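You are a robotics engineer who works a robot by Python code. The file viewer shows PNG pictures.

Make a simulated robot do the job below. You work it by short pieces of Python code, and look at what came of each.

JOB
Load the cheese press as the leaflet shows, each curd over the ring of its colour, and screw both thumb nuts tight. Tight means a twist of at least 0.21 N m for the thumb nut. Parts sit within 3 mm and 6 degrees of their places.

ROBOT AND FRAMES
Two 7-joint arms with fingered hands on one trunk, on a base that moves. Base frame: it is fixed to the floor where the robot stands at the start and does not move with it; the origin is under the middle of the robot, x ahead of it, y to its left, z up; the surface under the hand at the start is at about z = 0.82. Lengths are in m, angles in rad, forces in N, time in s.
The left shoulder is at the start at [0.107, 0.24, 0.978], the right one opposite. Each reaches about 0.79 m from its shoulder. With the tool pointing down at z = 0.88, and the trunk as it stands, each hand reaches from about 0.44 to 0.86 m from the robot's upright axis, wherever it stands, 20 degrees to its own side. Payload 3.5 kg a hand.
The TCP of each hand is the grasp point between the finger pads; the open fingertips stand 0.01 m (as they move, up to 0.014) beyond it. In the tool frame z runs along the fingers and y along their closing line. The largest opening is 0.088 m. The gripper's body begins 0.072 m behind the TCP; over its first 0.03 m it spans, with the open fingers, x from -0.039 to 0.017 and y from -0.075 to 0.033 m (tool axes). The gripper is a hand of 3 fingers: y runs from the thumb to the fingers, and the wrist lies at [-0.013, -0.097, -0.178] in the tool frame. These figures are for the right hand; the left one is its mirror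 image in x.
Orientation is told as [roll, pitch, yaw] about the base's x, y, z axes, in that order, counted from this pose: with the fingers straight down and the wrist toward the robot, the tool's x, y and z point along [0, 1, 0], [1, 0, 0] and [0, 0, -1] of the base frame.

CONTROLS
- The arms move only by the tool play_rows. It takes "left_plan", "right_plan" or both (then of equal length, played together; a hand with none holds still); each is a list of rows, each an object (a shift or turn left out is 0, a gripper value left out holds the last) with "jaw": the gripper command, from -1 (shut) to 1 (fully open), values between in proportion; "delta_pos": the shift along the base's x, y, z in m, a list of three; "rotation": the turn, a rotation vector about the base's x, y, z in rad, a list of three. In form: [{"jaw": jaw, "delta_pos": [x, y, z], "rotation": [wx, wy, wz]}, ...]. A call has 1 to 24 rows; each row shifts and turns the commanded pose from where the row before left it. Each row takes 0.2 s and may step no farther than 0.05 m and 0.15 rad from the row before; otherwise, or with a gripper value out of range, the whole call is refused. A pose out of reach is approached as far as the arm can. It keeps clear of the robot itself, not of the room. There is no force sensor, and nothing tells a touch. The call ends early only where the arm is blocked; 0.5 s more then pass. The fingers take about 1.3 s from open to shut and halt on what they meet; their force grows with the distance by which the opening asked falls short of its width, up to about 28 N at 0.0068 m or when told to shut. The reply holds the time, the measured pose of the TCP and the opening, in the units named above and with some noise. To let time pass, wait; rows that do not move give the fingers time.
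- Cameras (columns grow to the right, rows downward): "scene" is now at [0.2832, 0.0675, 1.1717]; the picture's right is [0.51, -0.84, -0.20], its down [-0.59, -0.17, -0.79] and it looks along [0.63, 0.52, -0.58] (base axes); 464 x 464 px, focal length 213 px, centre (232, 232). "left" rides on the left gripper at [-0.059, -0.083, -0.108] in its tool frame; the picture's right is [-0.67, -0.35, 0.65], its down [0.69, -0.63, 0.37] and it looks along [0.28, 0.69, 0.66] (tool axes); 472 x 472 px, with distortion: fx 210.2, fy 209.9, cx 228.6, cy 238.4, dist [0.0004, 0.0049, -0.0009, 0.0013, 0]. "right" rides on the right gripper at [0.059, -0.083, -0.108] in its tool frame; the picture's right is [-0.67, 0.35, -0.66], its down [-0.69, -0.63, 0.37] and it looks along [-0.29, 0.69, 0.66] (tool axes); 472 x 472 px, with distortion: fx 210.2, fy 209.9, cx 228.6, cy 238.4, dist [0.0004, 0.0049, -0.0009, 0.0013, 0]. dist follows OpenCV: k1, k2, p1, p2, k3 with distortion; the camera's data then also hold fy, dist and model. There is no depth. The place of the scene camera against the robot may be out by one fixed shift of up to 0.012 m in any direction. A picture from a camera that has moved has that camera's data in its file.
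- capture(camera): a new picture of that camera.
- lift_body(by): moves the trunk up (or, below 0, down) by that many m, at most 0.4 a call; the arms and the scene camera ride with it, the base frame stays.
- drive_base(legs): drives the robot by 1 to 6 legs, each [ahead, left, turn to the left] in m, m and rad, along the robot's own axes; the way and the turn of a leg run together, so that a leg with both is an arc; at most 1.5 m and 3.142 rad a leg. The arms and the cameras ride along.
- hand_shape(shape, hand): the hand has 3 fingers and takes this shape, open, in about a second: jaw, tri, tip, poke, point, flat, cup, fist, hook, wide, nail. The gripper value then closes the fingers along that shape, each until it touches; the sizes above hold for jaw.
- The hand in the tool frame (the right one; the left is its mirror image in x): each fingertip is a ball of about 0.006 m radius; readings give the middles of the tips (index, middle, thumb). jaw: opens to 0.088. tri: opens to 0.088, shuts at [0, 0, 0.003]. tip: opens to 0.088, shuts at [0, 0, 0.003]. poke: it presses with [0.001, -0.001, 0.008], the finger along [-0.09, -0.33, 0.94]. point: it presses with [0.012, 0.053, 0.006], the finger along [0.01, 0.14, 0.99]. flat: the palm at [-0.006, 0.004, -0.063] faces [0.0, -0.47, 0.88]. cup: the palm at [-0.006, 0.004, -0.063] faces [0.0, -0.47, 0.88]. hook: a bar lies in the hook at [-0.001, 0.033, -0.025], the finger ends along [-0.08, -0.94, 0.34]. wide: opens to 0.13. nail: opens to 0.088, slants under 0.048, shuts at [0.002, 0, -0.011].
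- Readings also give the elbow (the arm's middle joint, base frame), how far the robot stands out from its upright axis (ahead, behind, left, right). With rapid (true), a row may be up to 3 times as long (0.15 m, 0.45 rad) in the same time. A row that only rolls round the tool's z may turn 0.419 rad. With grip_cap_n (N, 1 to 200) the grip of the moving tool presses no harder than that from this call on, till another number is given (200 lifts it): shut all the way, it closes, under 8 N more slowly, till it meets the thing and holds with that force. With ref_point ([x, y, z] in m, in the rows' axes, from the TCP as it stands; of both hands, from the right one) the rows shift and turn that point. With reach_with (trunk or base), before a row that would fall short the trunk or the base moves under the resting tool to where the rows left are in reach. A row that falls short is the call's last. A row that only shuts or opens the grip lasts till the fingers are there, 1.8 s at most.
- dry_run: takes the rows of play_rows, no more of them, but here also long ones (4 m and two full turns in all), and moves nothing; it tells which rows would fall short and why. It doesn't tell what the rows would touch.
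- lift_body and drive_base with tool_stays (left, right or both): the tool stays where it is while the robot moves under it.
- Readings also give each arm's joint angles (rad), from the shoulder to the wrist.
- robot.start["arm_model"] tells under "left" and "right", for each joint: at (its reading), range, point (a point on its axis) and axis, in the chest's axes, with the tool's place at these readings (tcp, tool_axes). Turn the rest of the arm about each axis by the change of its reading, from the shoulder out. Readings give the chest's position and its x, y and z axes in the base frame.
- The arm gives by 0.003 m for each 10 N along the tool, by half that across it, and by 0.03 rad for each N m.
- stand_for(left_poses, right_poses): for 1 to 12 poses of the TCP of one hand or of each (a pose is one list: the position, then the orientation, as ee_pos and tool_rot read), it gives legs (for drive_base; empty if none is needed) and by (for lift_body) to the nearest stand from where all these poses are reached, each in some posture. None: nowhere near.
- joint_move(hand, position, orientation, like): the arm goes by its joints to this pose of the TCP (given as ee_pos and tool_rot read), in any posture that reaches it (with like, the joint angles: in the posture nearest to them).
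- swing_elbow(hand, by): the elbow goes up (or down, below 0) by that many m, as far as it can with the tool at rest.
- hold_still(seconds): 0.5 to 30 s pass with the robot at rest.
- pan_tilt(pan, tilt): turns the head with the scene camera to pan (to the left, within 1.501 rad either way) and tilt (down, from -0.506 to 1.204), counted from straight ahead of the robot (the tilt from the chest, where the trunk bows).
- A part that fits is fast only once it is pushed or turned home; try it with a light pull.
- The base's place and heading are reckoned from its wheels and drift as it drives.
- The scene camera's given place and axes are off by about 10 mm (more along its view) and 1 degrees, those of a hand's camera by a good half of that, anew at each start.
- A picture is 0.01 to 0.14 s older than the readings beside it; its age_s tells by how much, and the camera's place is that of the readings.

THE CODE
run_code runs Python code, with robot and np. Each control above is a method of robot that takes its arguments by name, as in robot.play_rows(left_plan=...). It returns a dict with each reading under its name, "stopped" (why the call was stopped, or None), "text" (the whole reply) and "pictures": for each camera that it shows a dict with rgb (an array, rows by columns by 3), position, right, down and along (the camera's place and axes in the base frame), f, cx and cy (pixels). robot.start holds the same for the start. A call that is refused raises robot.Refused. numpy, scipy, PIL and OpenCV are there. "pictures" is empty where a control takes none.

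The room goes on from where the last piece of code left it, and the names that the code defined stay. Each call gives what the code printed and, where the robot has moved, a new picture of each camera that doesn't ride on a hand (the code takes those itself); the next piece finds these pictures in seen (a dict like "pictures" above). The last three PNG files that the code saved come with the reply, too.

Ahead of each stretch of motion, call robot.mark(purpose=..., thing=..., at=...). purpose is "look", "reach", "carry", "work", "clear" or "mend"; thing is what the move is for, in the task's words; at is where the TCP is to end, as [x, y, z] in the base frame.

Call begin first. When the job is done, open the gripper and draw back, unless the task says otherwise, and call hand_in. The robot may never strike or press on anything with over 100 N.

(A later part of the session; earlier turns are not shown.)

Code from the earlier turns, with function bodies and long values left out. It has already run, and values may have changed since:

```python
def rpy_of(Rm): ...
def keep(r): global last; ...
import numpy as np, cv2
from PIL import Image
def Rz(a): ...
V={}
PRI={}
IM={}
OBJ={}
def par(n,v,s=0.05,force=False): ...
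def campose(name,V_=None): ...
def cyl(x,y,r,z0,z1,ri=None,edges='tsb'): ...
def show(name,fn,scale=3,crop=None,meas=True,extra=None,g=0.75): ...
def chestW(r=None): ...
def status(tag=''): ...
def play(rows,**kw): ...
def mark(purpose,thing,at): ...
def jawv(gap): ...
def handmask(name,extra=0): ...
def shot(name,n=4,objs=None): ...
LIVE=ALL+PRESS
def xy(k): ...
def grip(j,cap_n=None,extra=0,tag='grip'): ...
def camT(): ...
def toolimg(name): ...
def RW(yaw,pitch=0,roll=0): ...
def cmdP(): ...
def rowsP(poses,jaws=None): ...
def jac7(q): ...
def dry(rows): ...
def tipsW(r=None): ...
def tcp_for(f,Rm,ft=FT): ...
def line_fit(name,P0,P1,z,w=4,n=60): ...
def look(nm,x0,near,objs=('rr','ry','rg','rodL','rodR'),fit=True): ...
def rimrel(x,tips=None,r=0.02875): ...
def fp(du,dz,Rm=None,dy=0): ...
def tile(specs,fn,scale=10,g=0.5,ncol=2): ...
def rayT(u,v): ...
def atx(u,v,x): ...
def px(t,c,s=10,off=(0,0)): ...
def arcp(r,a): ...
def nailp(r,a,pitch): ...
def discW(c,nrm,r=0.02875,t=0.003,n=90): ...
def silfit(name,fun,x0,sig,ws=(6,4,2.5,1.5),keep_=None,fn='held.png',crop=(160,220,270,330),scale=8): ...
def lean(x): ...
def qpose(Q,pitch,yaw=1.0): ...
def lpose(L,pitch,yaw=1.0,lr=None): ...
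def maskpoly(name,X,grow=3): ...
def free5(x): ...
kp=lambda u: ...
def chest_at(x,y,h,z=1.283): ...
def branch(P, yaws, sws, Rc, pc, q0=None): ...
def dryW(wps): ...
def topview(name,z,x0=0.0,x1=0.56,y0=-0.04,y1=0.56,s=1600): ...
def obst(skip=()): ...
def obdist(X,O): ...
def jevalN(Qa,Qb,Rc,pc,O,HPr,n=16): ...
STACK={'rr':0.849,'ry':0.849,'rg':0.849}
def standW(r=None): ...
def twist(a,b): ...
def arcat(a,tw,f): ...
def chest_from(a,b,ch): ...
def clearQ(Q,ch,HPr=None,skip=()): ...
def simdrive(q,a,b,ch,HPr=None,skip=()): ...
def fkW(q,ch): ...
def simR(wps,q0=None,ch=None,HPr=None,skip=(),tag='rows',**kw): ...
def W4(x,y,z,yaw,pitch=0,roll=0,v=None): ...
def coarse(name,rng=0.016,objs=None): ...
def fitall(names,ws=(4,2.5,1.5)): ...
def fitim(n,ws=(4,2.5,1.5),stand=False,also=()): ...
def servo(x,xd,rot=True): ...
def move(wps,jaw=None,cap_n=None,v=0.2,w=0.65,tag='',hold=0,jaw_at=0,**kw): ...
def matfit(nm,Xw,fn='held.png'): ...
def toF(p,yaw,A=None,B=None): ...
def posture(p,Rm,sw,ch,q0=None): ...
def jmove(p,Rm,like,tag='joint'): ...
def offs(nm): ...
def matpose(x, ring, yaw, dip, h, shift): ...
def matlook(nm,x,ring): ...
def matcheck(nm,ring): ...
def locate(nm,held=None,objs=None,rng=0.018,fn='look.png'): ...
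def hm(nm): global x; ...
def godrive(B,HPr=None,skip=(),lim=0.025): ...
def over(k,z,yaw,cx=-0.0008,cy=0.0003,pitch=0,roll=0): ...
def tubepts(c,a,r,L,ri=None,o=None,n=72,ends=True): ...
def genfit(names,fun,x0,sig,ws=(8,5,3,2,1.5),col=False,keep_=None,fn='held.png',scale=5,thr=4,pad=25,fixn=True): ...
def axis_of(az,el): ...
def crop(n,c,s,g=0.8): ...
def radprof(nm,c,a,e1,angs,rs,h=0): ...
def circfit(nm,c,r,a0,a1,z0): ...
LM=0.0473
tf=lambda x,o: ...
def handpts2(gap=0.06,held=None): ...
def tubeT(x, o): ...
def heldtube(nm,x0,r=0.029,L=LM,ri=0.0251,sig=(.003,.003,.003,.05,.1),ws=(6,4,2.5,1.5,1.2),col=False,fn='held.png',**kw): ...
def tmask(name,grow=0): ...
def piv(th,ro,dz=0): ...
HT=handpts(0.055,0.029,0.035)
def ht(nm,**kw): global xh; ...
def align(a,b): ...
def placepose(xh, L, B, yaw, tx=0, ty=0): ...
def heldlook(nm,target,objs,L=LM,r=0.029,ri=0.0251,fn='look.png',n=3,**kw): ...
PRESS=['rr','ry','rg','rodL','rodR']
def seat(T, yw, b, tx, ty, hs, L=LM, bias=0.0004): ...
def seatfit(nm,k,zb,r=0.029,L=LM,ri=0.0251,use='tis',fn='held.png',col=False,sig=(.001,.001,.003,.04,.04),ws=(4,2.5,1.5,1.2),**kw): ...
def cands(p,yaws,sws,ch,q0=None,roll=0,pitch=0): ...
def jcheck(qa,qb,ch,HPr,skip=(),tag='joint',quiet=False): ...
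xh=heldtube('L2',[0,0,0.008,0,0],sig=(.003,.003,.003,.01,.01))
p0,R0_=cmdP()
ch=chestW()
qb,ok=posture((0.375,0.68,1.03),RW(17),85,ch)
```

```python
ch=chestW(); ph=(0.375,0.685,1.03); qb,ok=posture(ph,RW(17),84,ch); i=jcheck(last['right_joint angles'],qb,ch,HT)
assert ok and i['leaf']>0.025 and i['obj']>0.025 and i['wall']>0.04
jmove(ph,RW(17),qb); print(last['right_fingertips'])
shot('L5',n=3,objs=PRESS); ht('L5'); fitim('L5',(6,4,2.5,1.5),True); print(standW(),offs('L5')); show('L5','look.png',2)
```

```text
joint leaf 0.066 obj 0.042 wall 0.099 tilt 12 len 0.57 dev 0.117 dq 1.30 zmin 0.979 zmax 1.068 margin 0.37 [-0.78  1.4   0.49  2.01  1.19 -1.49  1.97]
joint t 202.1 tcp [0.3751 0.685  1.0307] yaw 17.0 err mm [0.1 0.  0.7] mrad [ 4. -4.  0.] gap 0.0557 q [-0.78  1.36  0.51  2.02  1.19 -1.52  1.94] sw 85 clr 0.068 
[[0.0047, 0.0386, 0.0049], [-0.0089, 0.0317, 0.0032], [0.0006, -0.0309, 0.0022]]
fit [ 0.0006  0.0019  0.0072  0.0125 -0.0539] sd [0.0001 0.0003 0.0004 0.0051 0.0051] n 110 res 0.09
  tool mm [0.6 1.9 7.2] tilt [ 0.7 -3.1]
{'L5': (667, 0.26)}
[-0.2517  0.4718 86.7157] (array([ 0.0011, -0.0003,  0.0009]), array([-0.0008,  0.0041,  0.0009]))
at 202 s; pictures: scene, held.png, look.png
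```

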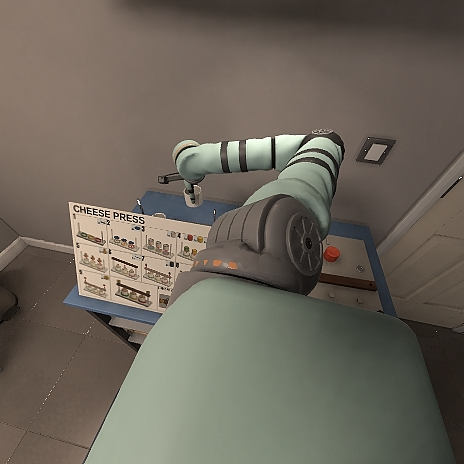

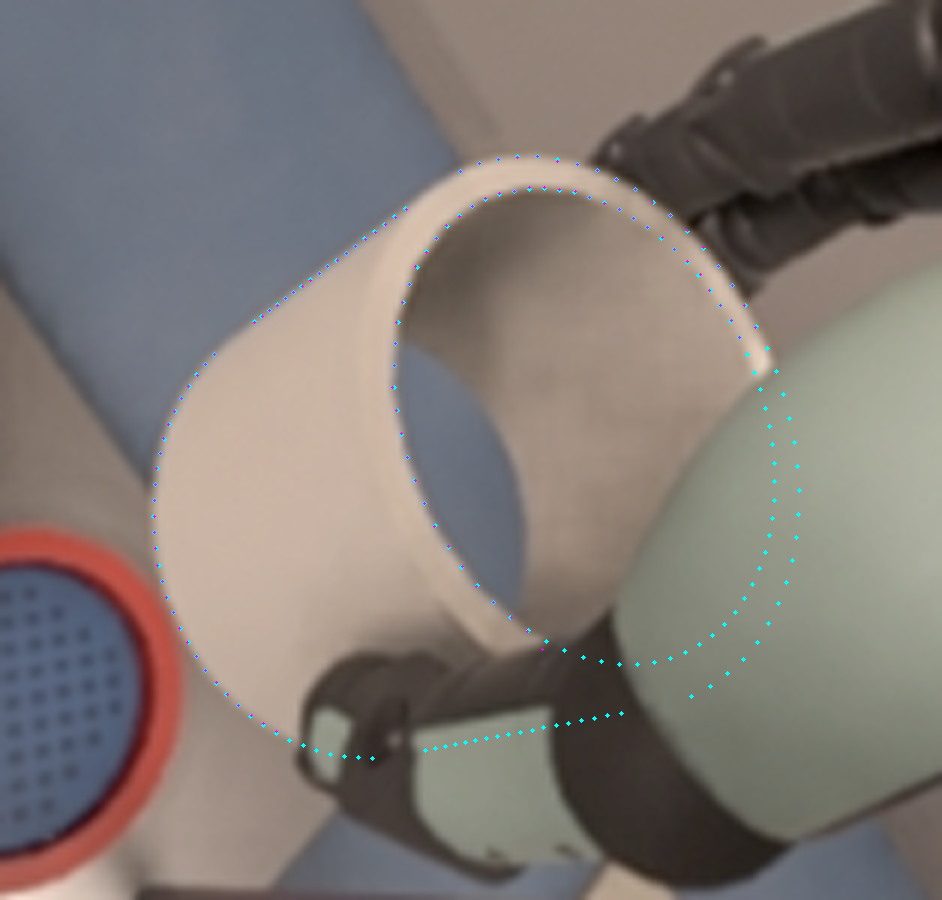

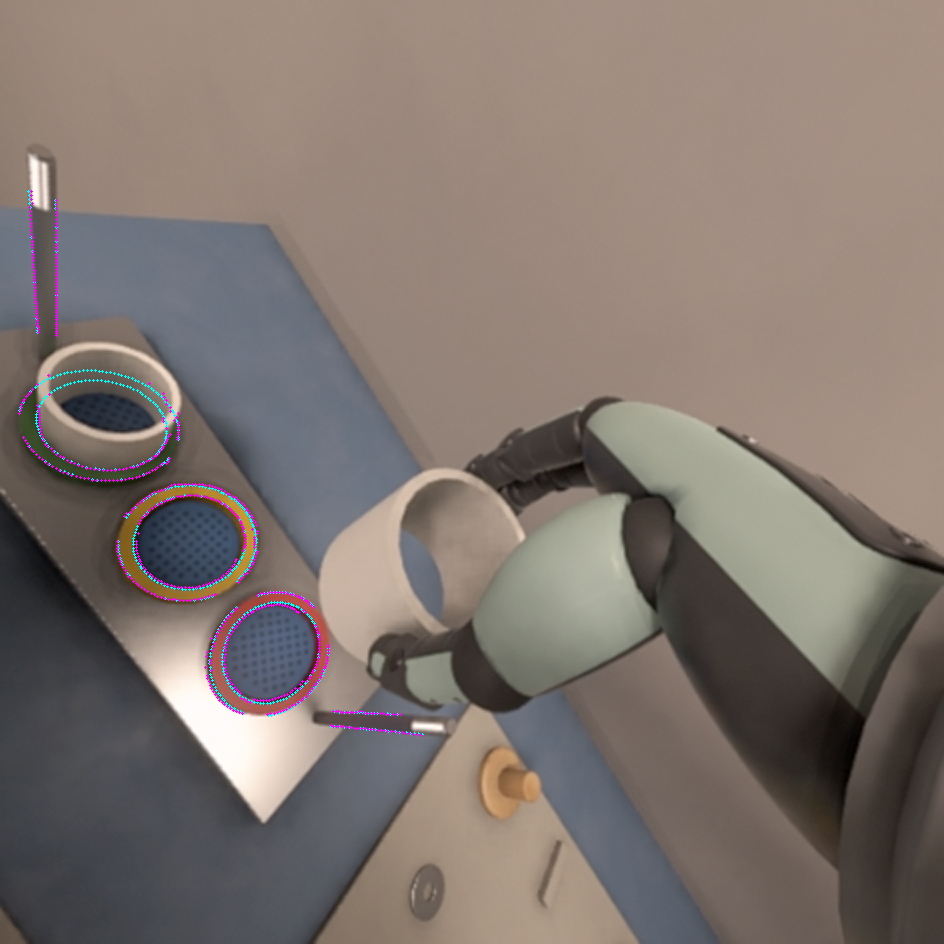

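```python
def addmould(k,ring,c):
    par(k+'_x',c[0],0.0005,True); par(k+'_y',c[1],0.0005,True); par('pm_z0',0.8416,0.0005); par('pm_z1',0.8889,0.0007)
    OBJ[k]=[cyl(k+'_x',k+'_y','mould_r','pm_z0','pm_z1','mould_ri','tsi')]
    OBJ[ring][0]['edges']=OBJ[ring][0]['edges'].replace('i','')
    for L_ in (PRESS,LIVE):
        if k not in L_: L_.append(k)
print(OBJ['rg'],OBJ['rodL'])
addmould('mg','rg',(0.3710,0.8411))
IM['L5']['objs']=list(PRESS); fitim('L5',(2.5,1.5),True); OFF=offs('L5')[0]; print(standW(),OFF)
T=np.r_[xy('rr'),V['ring_z1']]; yw=15
ph,Rh=placepose(xh,LM,T+[0,0,0.008],yw,-3.5,0); print(ph,np.degrees(rpy_of(Rh)))
wps=[(ph-OFF+[0,0.003,0.06],Rh,0.17),(ph-OFF,Rh,0.08)]
simR(wps,HPr=handpts2(0.056),skip=('rr',))
move(wps,tag='hover'); print(last['right_fingertips'])
b,a=heldlook('L6',T,PRESS)
```

```text
[{'x': 'rg_x', 'y': 'rg_y', 'r': 'ring_r', 'z0': 'base_z', 'z1': 'ring_z1', 'ri': 'ring_ri', 'edges': 'tfi'}] [{'x': 'rodL_x', 'y': 'rodL_y', 'r': 'rod_r', 'z0': 'base_z', 'z1': 'rod_z1', 'ri': None, 'edges': 's'}]
{'L5': (769, 0.26)}
[-0.2519  0.4724 86.6803] [ 0.0011 -0.0004  0.0007]
[0.3726 0.6714 0.8868] [-0.4133 -0.7153 15.0463]
rows leaf 0.030 obj 0.013 (end 0.013) margin 0.42 j1 sw 84>85 [-0.49  1.18 -0.01  1.81  0.75 -1.32  2.02]
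hover t 204.2 tcp [0.371 0.673 0.885] yaw 15.3 err mm [-0.5  1.2 -1.1] mrad [-1.  0. -4.] gap 0.0557 q [-0.51  1.17  0.01  1.82  0.75 -1.32  2.  ] sw 86 clr 0.030 
[[0.0047, 0.0386, 0.0049], [-0.0089, 0.0317, 0.0032], [0.0006, -0.0309, 0.0022]]
fit [ 0.0006  0.0019  0.0071  0.0171 -0.0651] sd [0.0001 0.0003 0.0004 0.005  0.0052] n 108 res 0.08
  tool mm [0.6 1.9 7.1] tilt [ 1.  -3.7]
{'L6': (765, 0.31)}
bottom - target mm [-1.3  1.1  6.8] axis deg [-0.8  4. ] offs [-0.1  1.1 -0.5]
at 204 s; pictures: scene, held.png, look.png
```

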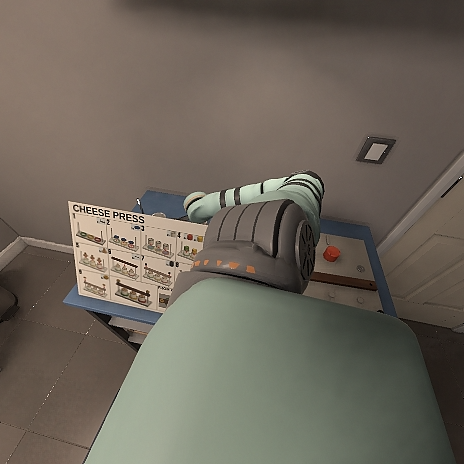

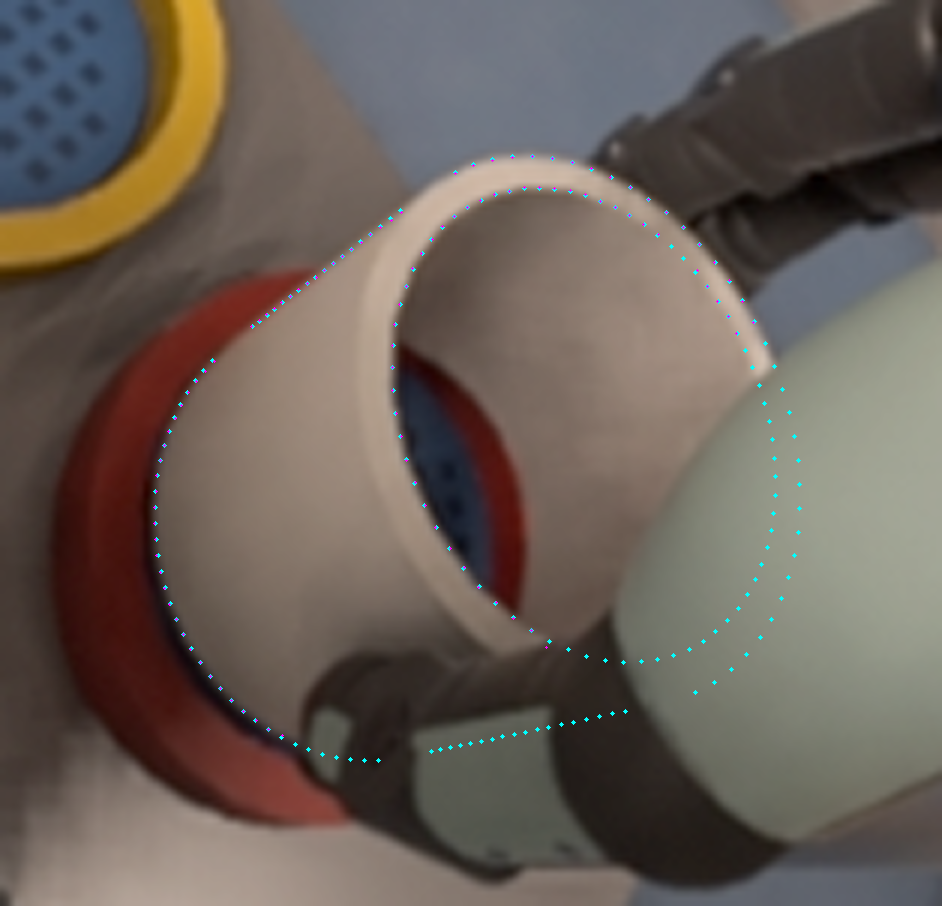

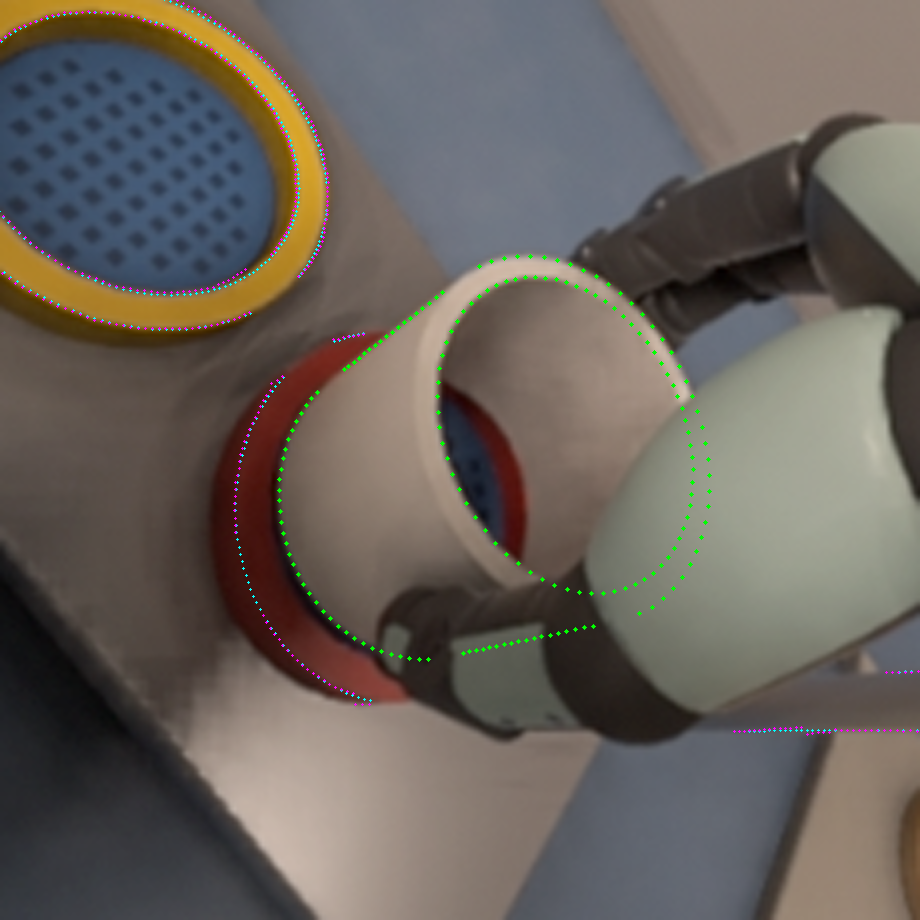

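```python
def loosefit(nm,ws=(2.5,1.5,1.2),sp=0.0012,sr=0.002):
    for i in range(6): PRI[f'i{nm}_{i}']=(0.0,sp if i<3 else sr)
    fitim(nm,ws)
def botW(nm,L=LM):
    pt,Rt=toolimg(nm); a=Rt@tubeT(xh,0); return pt+Rt@xh[:3]-a*L/2,a
loosefit('L6'); b,a=botW('L6'); print(((b-T)*1000).round(1),np.degrees(a[:2]).round(1),[round(V[f'iL6_{i}']*1000,2) for i in range(6)])
show('L6','look.png',2)
```

```text
{'L6': (761, 0.31)}
[-1.3  1.   7. ] [-0.8  4.1] [np.float64(0.52), np.float64(0.05), np.float64(0.29), np.float64(-0.28), np.float64(1.48), np.float64(-1.57)]
at 204 s; pictures: look.png
```

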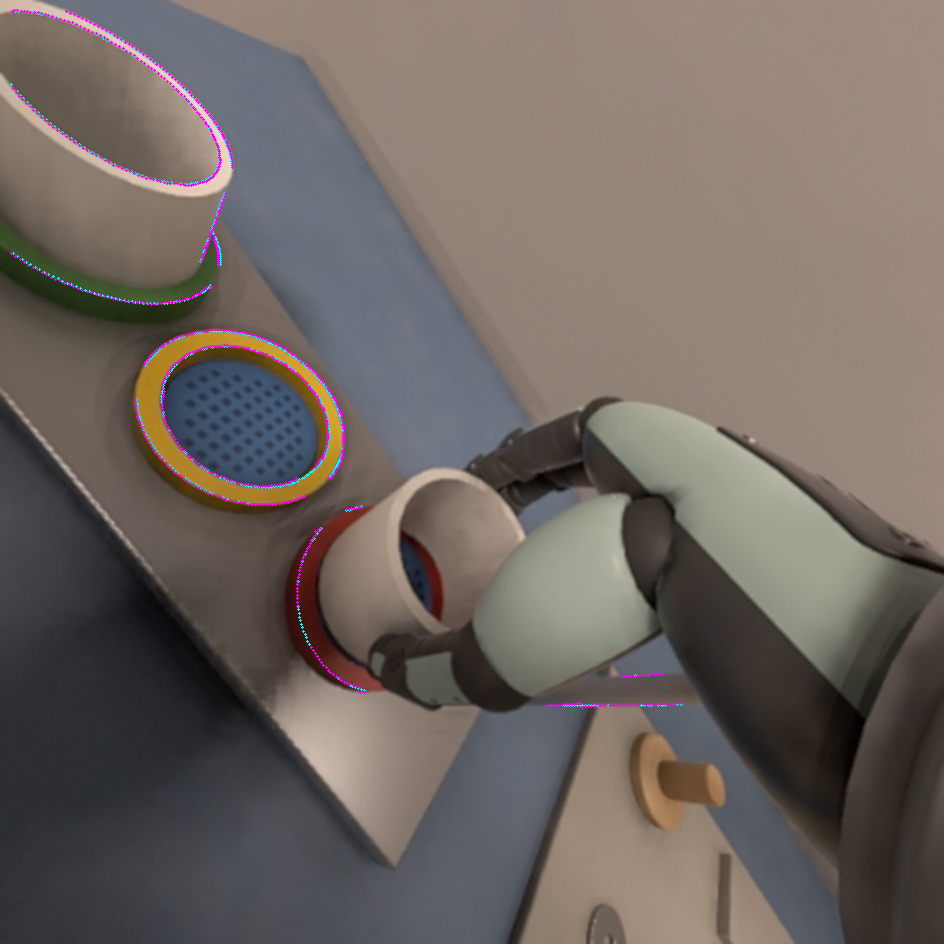

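```python
seat(T,yw,b,-4,0,[(5,1),(3.5,1),(0.5,1),(-2.5,0.9),(-5,0.6),(-7,0.35),(-7.5,0.3)])
shot('L7',n=3,objs=PRESS); tmask('L7'); x=seatfit('L7','rr',0.8416,sig=(.001,.001,.004,.06,.06),ws=(6,4,2.5,1.5,1.2)); print(last['right_fingertips'])
```

```text
seat t 206.2 tcp [0.3709 0.6694 0.8738] yaw 14.8 err mm [-2.2  0.3  2.2] mrad [-5. -1.  3.] gap 0.0563 q [-0.52  1.13  0.01  1.79  0.68 -1.23  2.  ] sw 86 clr 0.028 
fit [ 0.375   0.6699  0.8472 -0.1251  0.0545] sd [0.0009 0.0002 0.0006 0.0097 0.0065] n 79 res 0.1
  bottom-target mm [ 0.2 -1.2  5.6] tilt [-7.2  3.1] top 0.8945
[[0.0047, 0.0386, 0.0049], [-0.0091, 0.0302, 0.0034], [0.0008, -0.0315, 0.0029]]
at 206 s; pictures: scene, held.png
```

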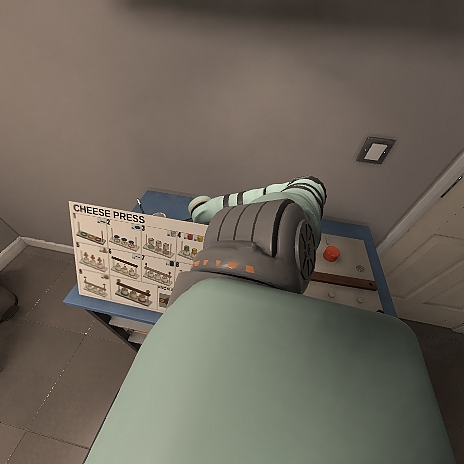

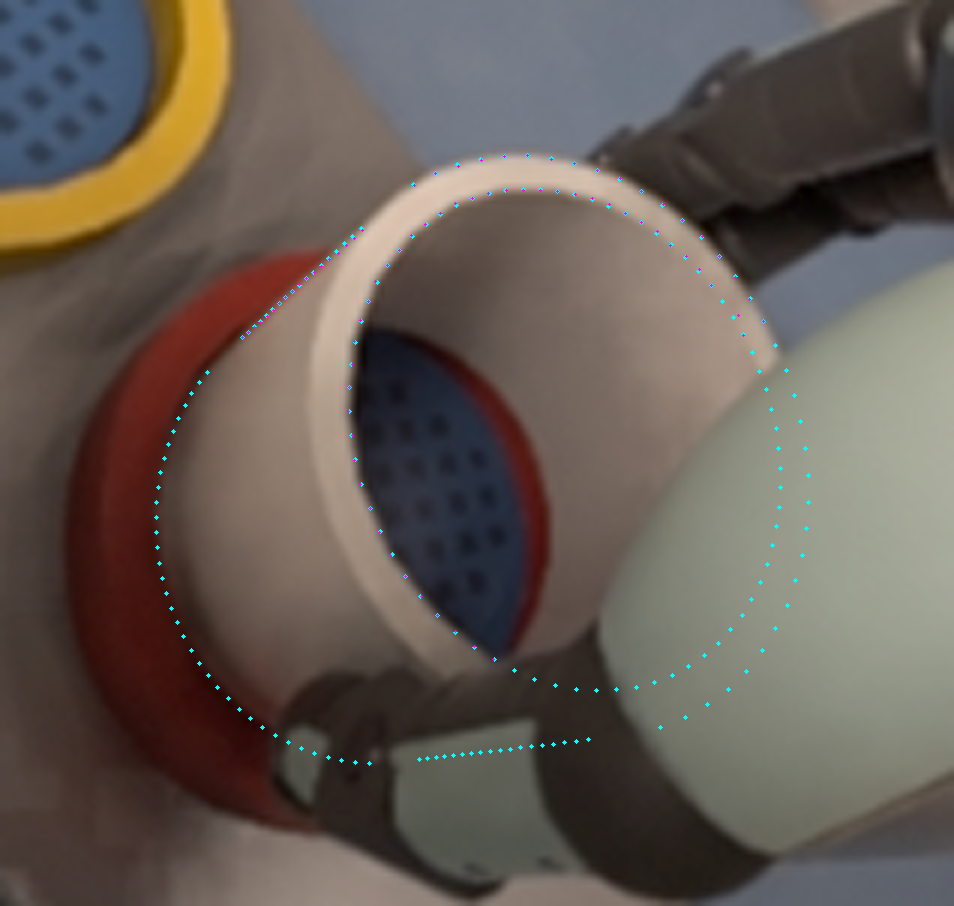

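```python
def seatlook(nm,k,zb=0.8416,x0=None,r=0.029,L=LM,ri=0.0251,shoot=True,**kw):
    global xh
    if shoot: shot(nm,n=3,objs=PRESS)
    tmask(nm); x=seatfit(nm,k,zb,r,L,ri,sig=(.002,.002,.004,.1,.1),ws=(6,4,2.5,1.5),fn=None,**kw)
    a=np.r_[x[3:],1.]; a/=np.linalg.norm(a); handmask(nm); maskpoly(nm,tubepts(x[:3]+a*L/2,a,r,L,None,campose(nm)[0])[0],3); loosefit(nm,(4,2.5,1.5))
    tmask(nm); x=seatfit(nm,k,zb,r,L,ri,sig=(.002,.002,.004,.1,.1),ws=(6,4,2.5,1.5,1.2),**kw)
    a=np.r_[x[3:],1.]; a/=np.linalg.norm(a); pt,Rt=toolimg(nm); aT=a@Rt; xh=np.r_[(x[:3]+a*L/2-pt)@Rt,np.arctan2(aT[1],-aT[2]),-np.arcsin(aT[0])]
    print('  in tool',(xh[:3]*1000).round(1),np.degrees(xh[3:]).round(1),'offs',(offs(nm)[0]*1000).round(1)); return x[:3],a
b,a=seatlook('L7','rr',shoot=False)
Image.fromarray(crop('L7',(120,210,300,390),5,0.6)).save('a.png')
```

```text
fit [ 0.3757  0.6699  0.8468 -0.132   0.0543] sd [0.0015 0.0003 0.0009 0.0149 0.0072] n 79 res 0.11
  bottom-target mm [ 0.9 -1.2  5.2] tilt [-7.6  3.1] top 0.8941
{'L7': (752, 0.29)}
fit [ 0.3758  0.6706  0.8472 -0.1303  0.0568] sd [0.0014 0.0003 0.0009 0.0149 0.0072] n 79 res 0.11
  bottom-target mm [ 1.  -0.5  5.6] tilt [-7.5  3.3] top 0.8945
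  in tool [1.7 0.9 3.4] [-5.2 -7.3] offs [-0.8  0.8  2.4]
at 206 s; pictures: held.png, a.png
```

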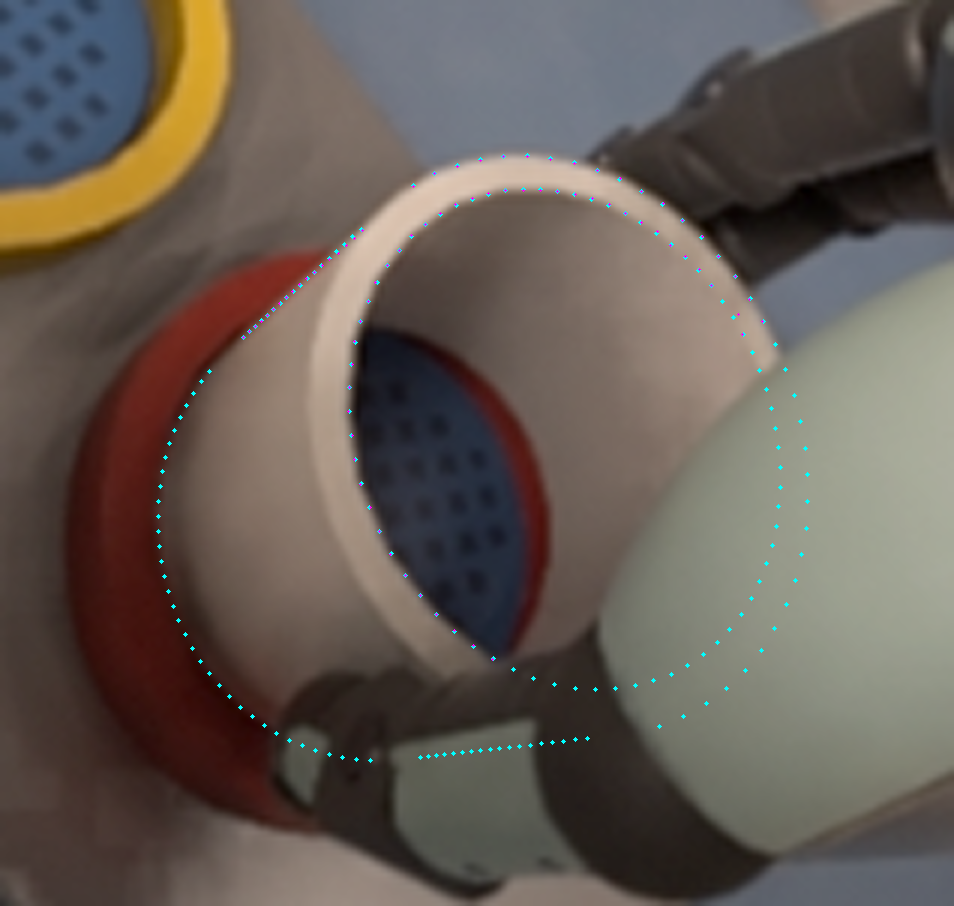

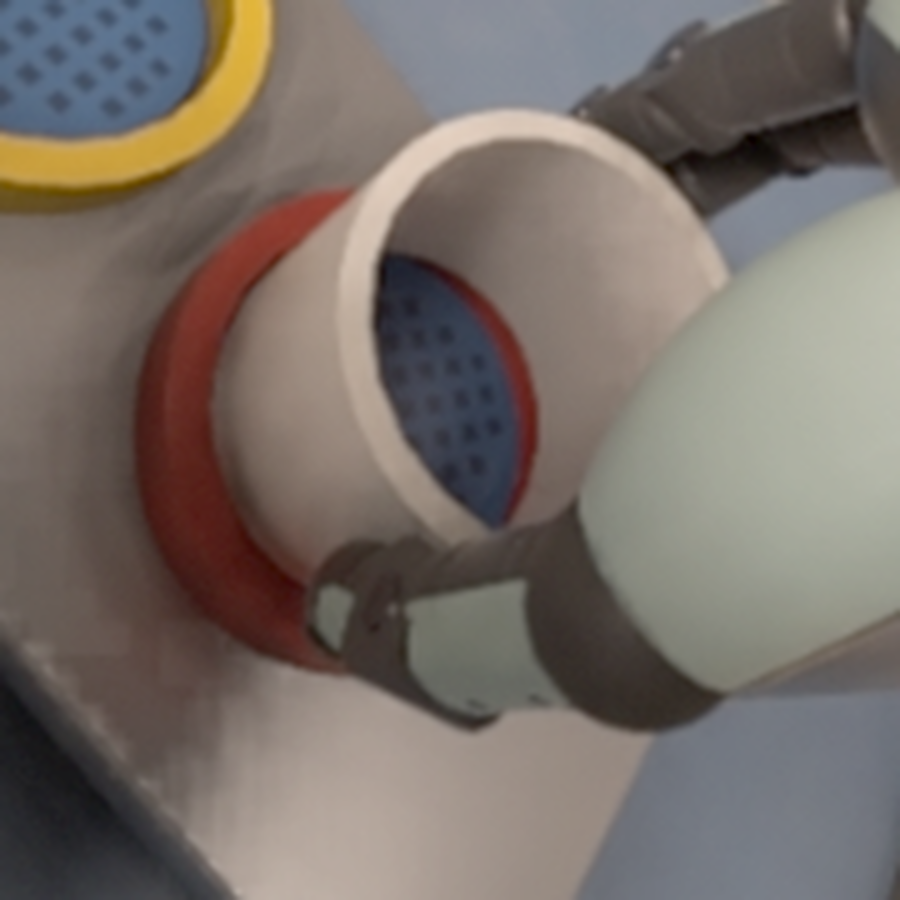

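```python
mark('mend','mould (red ring)',(*xy('rr'),0.869))
O=np.array([-0.0001,0.0011,-0.0005]); lo=np.array([-0.92,0.4,0]); c=np.r_[xy('rr'),0]
seq=[(b+[0,0,0.0008],-5.1,-6.4),(c+lo*0.0006+[0,0,0.8478],-4.8,-5.2),(c+lo*0.0009+[0,0,0.8468],-4.4,-3.4),(c+lo*0.0009+[0,0,0.8452],-4.1,-1.7),(c+lo*0.0007+[0,0,0.8435],-3.8,-0.3),(c+lo*0.0005+[0,0,0.8422],-3.8,0)]
ps=[(lambda t:(t[0]-O,t[1]))(placepose(xh,LM,B,yw,tx,ty)) for B,tx,ty in seq]
for p_,R_ in ps: print(((p_-cmdP()[0])*1000).round(1),np.degrees(rpy_of(R_)).round(1))
simR(ps,HPr=handpts2(0.056),skip=('rr',))
play(rowsP(ps)); status()
b,a=seatlook('L8','rr'); print(last['right_fingertips'])
```

```text
[-0.7 -0.3  3.7] [ 2.2 -1.2 15.3]
[-1.7  0.5  3.5] [ 2.5 -0.1 15.2]
[-1.2  0.6  2.6] [ 2.9  1.7 15.1]
[-0.4  0.7  1.1] [ 3.3  3.4 14.9]
[ 0.5  0.7 -0.6] [ 3.5  4.8 14.8]
[ 0.8  0.6 -1.9] [ 3.5  5.1 14.8]
rows leaf 0.032 obj 0.002 (end 0.002) margin 0.64 j1 sw 85>84 [-0.5   1.17  0.    1.72  0.84 -1.15  1.89]
 t 207.9 tcp [0.373  0.6702 0.8731] yaw 15.1 err mm [-0.9  0.5  3.5] mrad [-1.  2. -4.] gap 0.0564 q [-0.52  1.18  0.02  1.73  0.84 -1.15  1.89] sw 84 clr 0.045 
fit [ 0.3763  0.6686  0.8468 -0.0486  0.1228] sd [0.0013 0.0003 0.0011 0.0152 0.0085] n 79 res 0.08
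  bottom-target mm [ 1.5 -2.5  5.2] tilt [-2.8  7. ] top 0.8941
{'L8': (753, 0.32)}
fit [ 0.3757  0.6696  0.8459 -0.0523  0.1239] sd [0.0013 0.0003 0.0011 0.0154 0.0085] n 79 res 0.08
  bottom-target mm [ 0.9 -1.5  4.3] tilt [-3.   7.1] top 0.8932
  in tool [1.7 1.6 3.7] [ -6.1 -11.1] offs [-0.2  0.6  3.4]
[[0.0047, 0.0386, 0.0049], [-0.0087, 0.0322, 0.0034], [0.0009, -0.0325, 0.0019]]
at 208 s; pictures: scene, held.png
```

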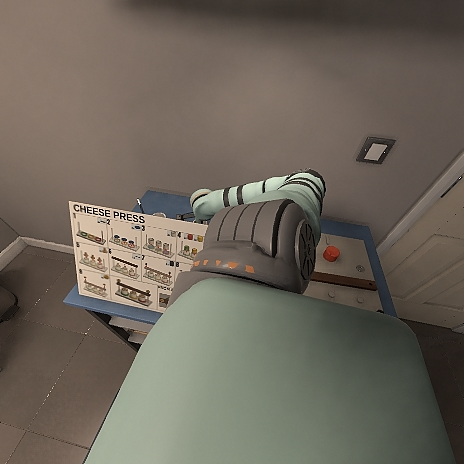

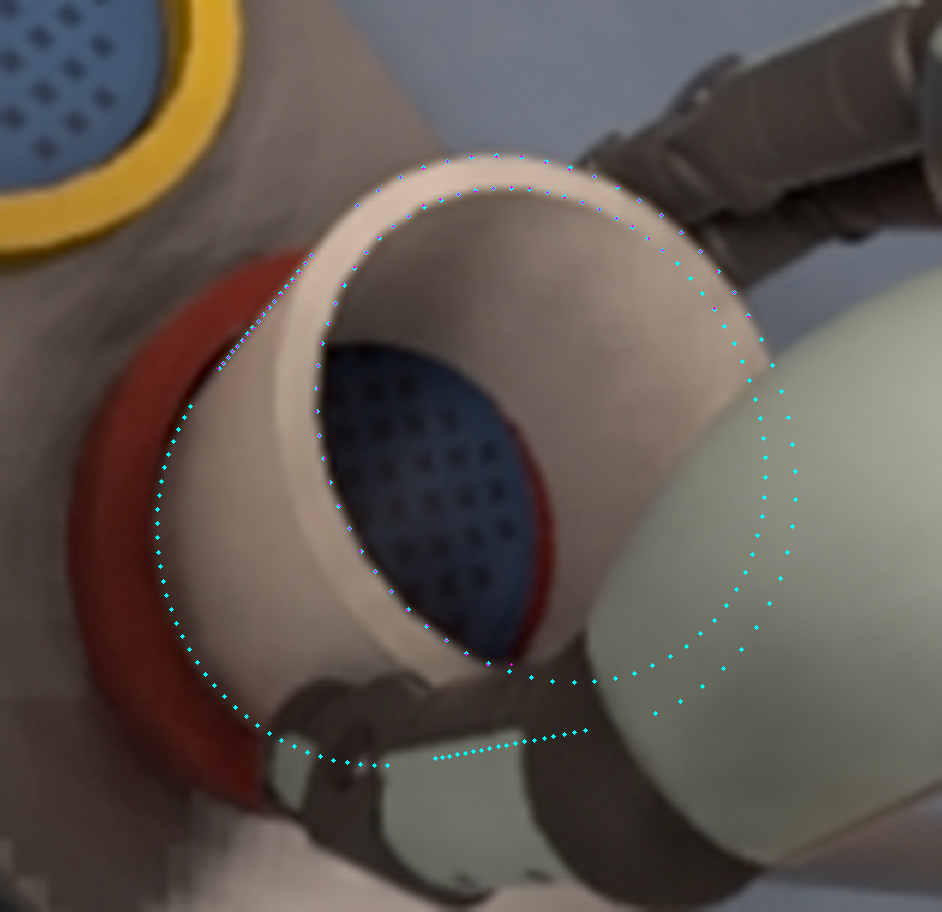

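```python
p0,R0_=cmdP(); lo=np.array([-0.45,0.89,0])
play(rowsP([(p0+[0,0,0.0045],R0_),(p0+[0,0,0.0058],R0_),(p0+[0,0,0.0058]+lo*0.0015,R0_),(p0+[0,0,0.0058]+lo*0.0024,R0_)])); status()
b,a=seatlook('L9','rr'); print(last['right_fingertips'])
```

```text
t 208.8 tcp [0.3722 0.6714 0.875 ] yaw 15.0 err mm [-0.6 -0.4 -0.4] mrad [ 1. -0. -3.] gap 0.0557 q [-0.52  1.18  0.03  1.74  0.85 -1.16  1.9 ] sw 84 clr 0.046 
fit [ 0.3756  0.6712  0.8466 -0.0208  0.096 ] sd [0.0013 0.0003 0.0011 0.0147 0.0077] n 82 res 0.08
  bottom-target mm [0.8 0.1 5. ] tilt [-1.2  5.5] top 0.8939
{'L9': (769, 0.29)}
fit [ 0.3755  0.6709  0.8466 -0.0209  0.0979] sd [0.0013 0.0003 0.0011 0.0147 0.0078] n 81 res 0.08
  bottom-target mm [ 0.7 -0.2  5. ] tilt [-1.2  5.6] top 0.8939
  in tool [0.6 2.4 5. ] [-4.8 -9.1] offs [ 0.5 -0.  -0.1]
[[0.0047, 0.0386, 0.0049], [-0.01, 0.0323, 0.0029], [0.0001, -0.0319, 0.0021]]
at 209 s; pictures: scene, held.png
```

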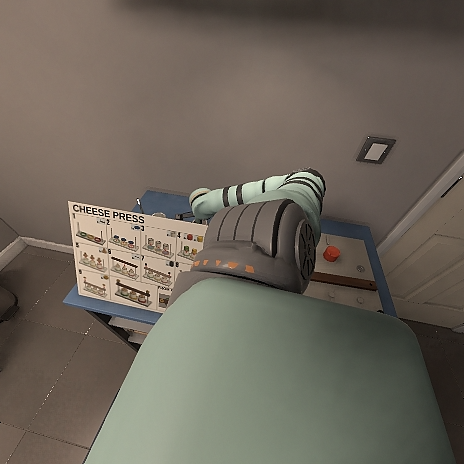

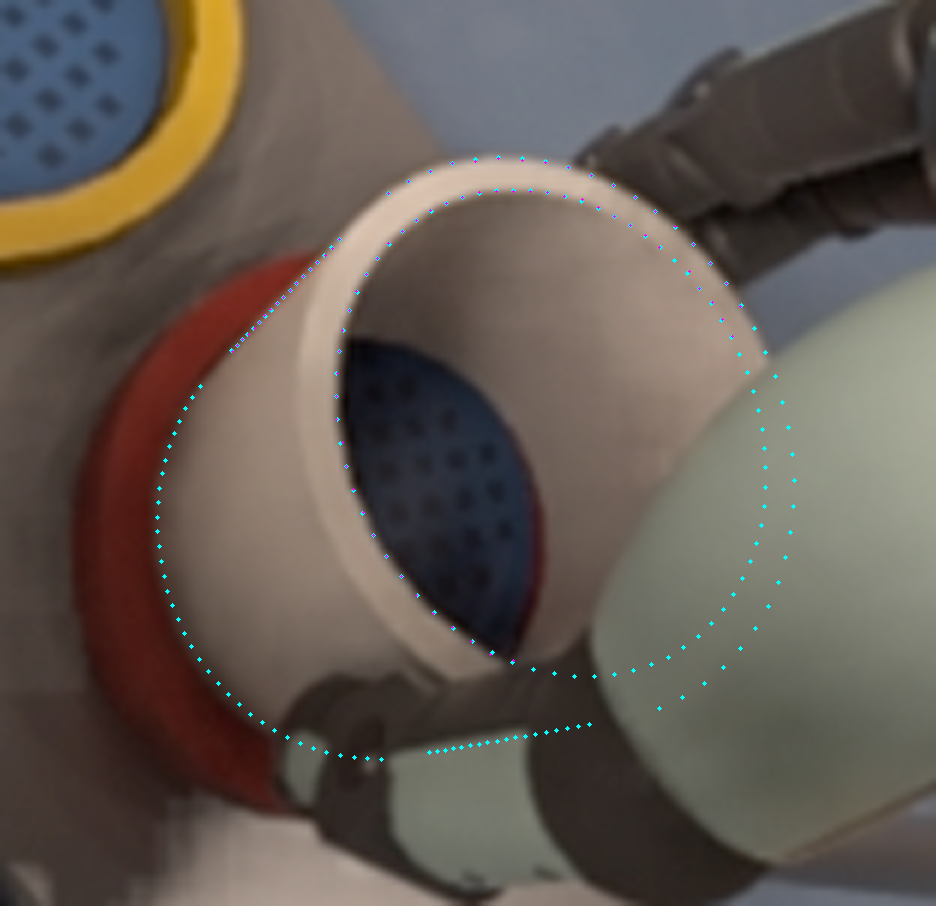

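```python
p0,R0_=cmdP(); lo=np.array([-0.4,0.9,0])
play(rowsP([(p0+[0,0,-0.0012]+lo*0.0006,R0_),(p0+[0,0,-0.0026]+lo*0.0008,R0_),(p0+[0,0,-0.004]+lo*0.0006,R0_),(p0+[0,0,-0.0055]+lo*0.0,R0_)])); status()
b,a=seatlook('L10','rr'); print(last['right_fingertips'])
```

```text
t 209.9 tcp [0.3712 0.6704 0.8701] yaw 15.1 err mm [-1.7 -1.4  0.2] mrad [ 2.  1. -4.] gap 0.0557 q [-0.51  1.18  0.    1.73  0.84 -1.14  1.9 ] sw 83 clr 0.044 
fit [ 0.3747  0.6723  0.8416 -0.0096  0.0065] sd [0.0013 0.0002 0.001  0.0136 0.0064] n 77 res 0.08
  bottom-target mm [-0.1  1.2  0. ] tilt [-0.6  0.4] top 0.8889
{'L10': (757, 0.31)}
fit [ 0.3748  0.6721  0.8422 -0.0095  0.0085] sd [0.0013 0.0002 0.001  0.0136 0.0064] n 77 res 0.07
  bottom-target mm [0.1 1.  0.6] tilt [-0.5  0.5] top 0.8895
  in tool [0.3 2.3 4.1] [-5.5 -4.1] offs [ 0.  -0.5  0.2]
[[0.0047, 0.0386, 0.0049], [-0.01, 0.0323, 0.0029], [-0.001, -0.0324, 0.0026]]
at 210 s; pictures: scene, held.png
```

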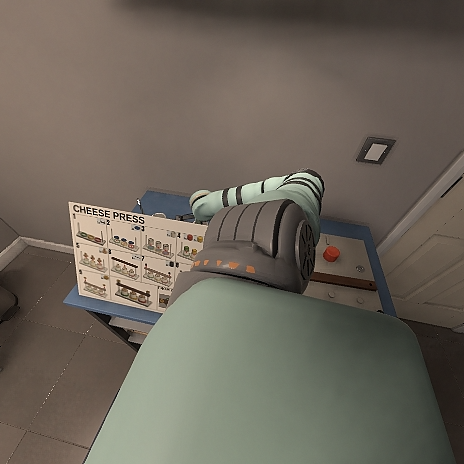

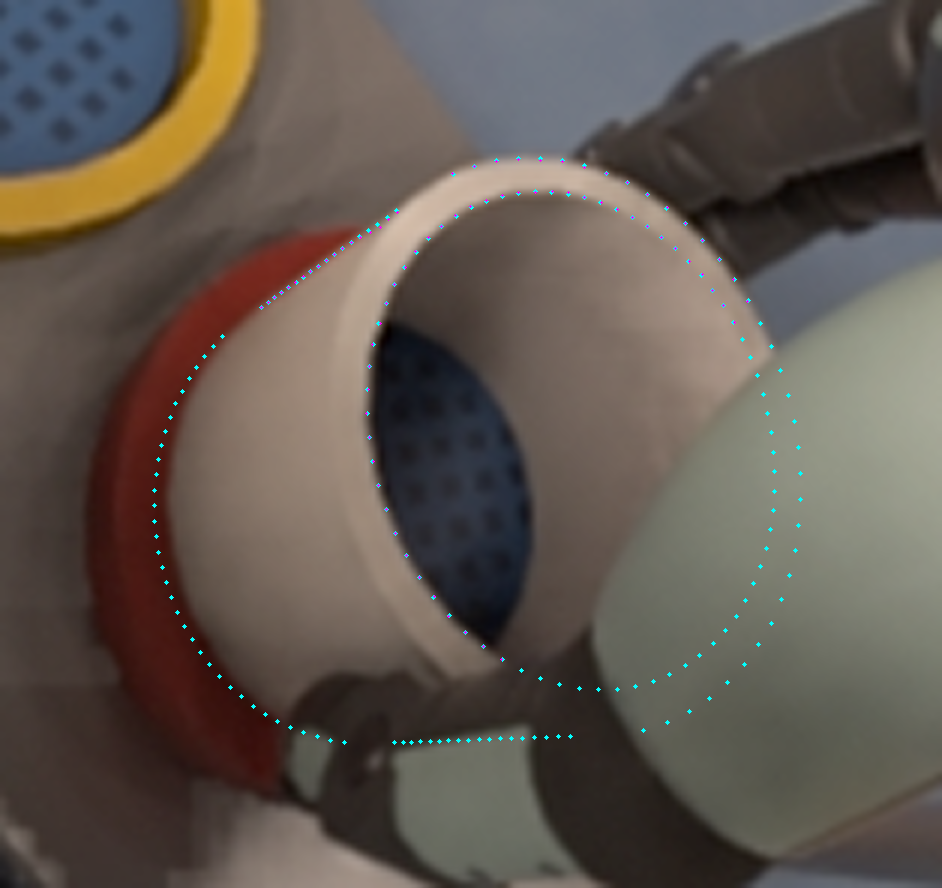

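```python
mark('clear','mould (red ring)',(0.378,0.74,1.01))
grip(jawv(0.076),10)
STACK['rr']=0.889
p0,R0_=cmdP()
wps=[(p0+[0,0.001,0.04],R0_,0.1),W4(0.376,0.69,0.97,18),W4(0.378,0.745,1.01,24)]
qe=simR(wps,HPr=handpts2(0.076),skip=('rr',))
def standfor(c,h,p=None,a=None):
    a=standW() if a is None else a; p=cmdP()[0] if p is None else p; rel=Rz(np.radians(h-a[2]))[:2,:2]@(np.array(p[:2])-a[:2]); return np.r_[np.array(c[:2])-rel,h]
for h in (30,35,40):
    B=standfor(xy('m1'),h,(0.378,0.745)); print(B); chB=simdrive(qe,standW(),B,chestW(),handpts2(0.08)); y=24+h-standW()[2]
    simR([W4(*xy('m1'),0.864,y)],q0=qe,ch=chB,HPr=handpts2(0.08),skip=('m1',))
```

```text
grip t 211.4 tcp [0.3712 0.6709 0.8698] yaw 15.1 err mm [-1.6 -0.9 -0.1] mrad [ 2.  1. -4.] gap 0.0769 q [-0.51  1.18  0.    1.73  0.84 -1.14  1.9 ] sw 83 clr 0.044 
   tips [[0.0051, 0.045, 0.0038], [-0.0103, 0.0439, 0.0026], [-0.0007, -0.0446, 0.0018]]
rows leaf 0.041 obj 0.005 (end 0.111) margin 0.51 j1 sw 82>80 [-0.48  1.5   0.16  1.86  1.15 -1.34  1.86]
[-0.4426  0.587  30.    ]
drive [-0.003  0.232 -0.989] leaf 0.037 obj 0.041 corner -0.029 end tcp [0.131 0.21  1.01 ]
rows leaf 0.213 obj 0.071 (end 0.071) margin 0.67 j4 sw 80>89 [-0.2   1.17 -0.21  1.58  0.75 -1.17  1.8 ]
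[-0.4732  0.5355 35.    ]
drive [-0.054  0.232 -0.902] leaf 0.031 obj 0.039 corner -0.029 end tcp [0.131 0.21  1.01 ]
rows leaf 0.218 obj 0.069 (end 0.069) margin 0.67 j4 sw 80>89 [-0.2   1.17 -0.21  1.58  0.75 -1.17  1.8 ]
[-0.4992  0.4816 40.    ]
drive [-0.106  0.232 -0.815] leaf 0.025 obj 0.036 corner -0.029 end tcp [0.131 0.21  1.01 ]
rows leaf 0.225 obj 0.068 (end 0.068) margin 0.67 j4 sw 80>89 [-0.2   1.17 -0.21  1.58  0.75 -1.17  1.8 ]
at 211 s; pictures: scene
```

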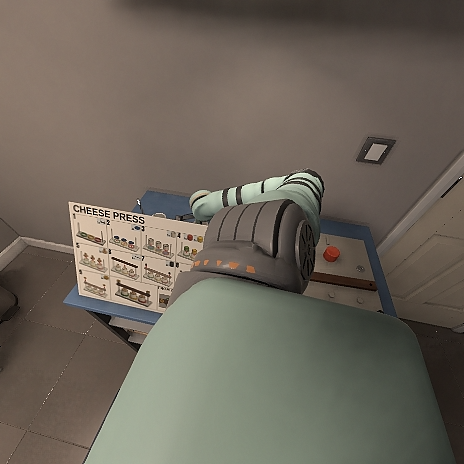

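```python
wps=[(p0+[0,0.002,0.04],R0_,0.1),W4(0.378,0.69,0.97,18),W4(0.385,0.745,1.015,24)]
move(wps,jaw=jawv(0.078),v=0.2,tag='up')
shot('M0',n=3,objs=PRESS); x=seatfit('M0','rr',0.8416,fn=None); addmould('mr','rr',x[:2]); IM['M0']['objs']=list(PRESS); fitim('M0',(3,2,1.5),also=('mr_x','mr_y')); print(xy('mr')-xy('rr'))
x=seatfit('M0','rr',0.8416)
mark('reach','mould',(*xy('m1'),0.864))
B=standfor(xy('m1'),31); print(B); godrive(B,handpts2(0.078))
locate('M1')
```

```text
up t 213.4 tcp [0.3811 0.7435 1.0171] yaw 24.1 err mm [-3.9 -1.5  2.1] mrad [ 3. -3. -1.] gap 0.0784 q [-0.51  1.5   0.2   1.85  1.16 -1.33  1.84] sw 80 clr 0.060 
fit [ 0.3742  0.6706  0.8427 -0.0057  0.0031] sd [0.0004 0.0006 0.0009 0.008  0.0097] n 97 res 0.07
  bottom-target mm [-0.6 -0.5  1.1] tilt [-0.3  0.2] top 0.89
{'M0': (784, 0.22)}
[-0.0006 -0.0003]
fit [ 0.3743  0.6709  0.8421 -0.0055  0.0041] sd [0.0004 0.0006 0.0009 0.008  0.0097] n 97 res 0.08
  bottom-target mm [-0.5 -0.2  0.5] tilt [-0.3  0.2] top 0.8894
[-0.4531  0.5827 31.    ]
drive [-0.01   0.239 -0.972] [0.041 0.045]
robot [-0.4509  0.583 ] 32.4 
drove t 216.5 tcp [0.1377 0.2249 1.0156] yaw -30.4 err mm [-4.5  0.2  0.6] mrad [2. 1. 1.] gap 0.0784 q [-0.52  1.5   0.2   1.85  1.16 -1.33  1.84] sw 80 clr 0.228 
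coarse -4.5 -16.5 4.2
{'M1': (424, 0.12)}
stand [-0.4461  0.5808 30.9565] offs [ 0.0009 -0.0005  0.0001]
at 216 s; pictures: scene, held.png, look.png
```

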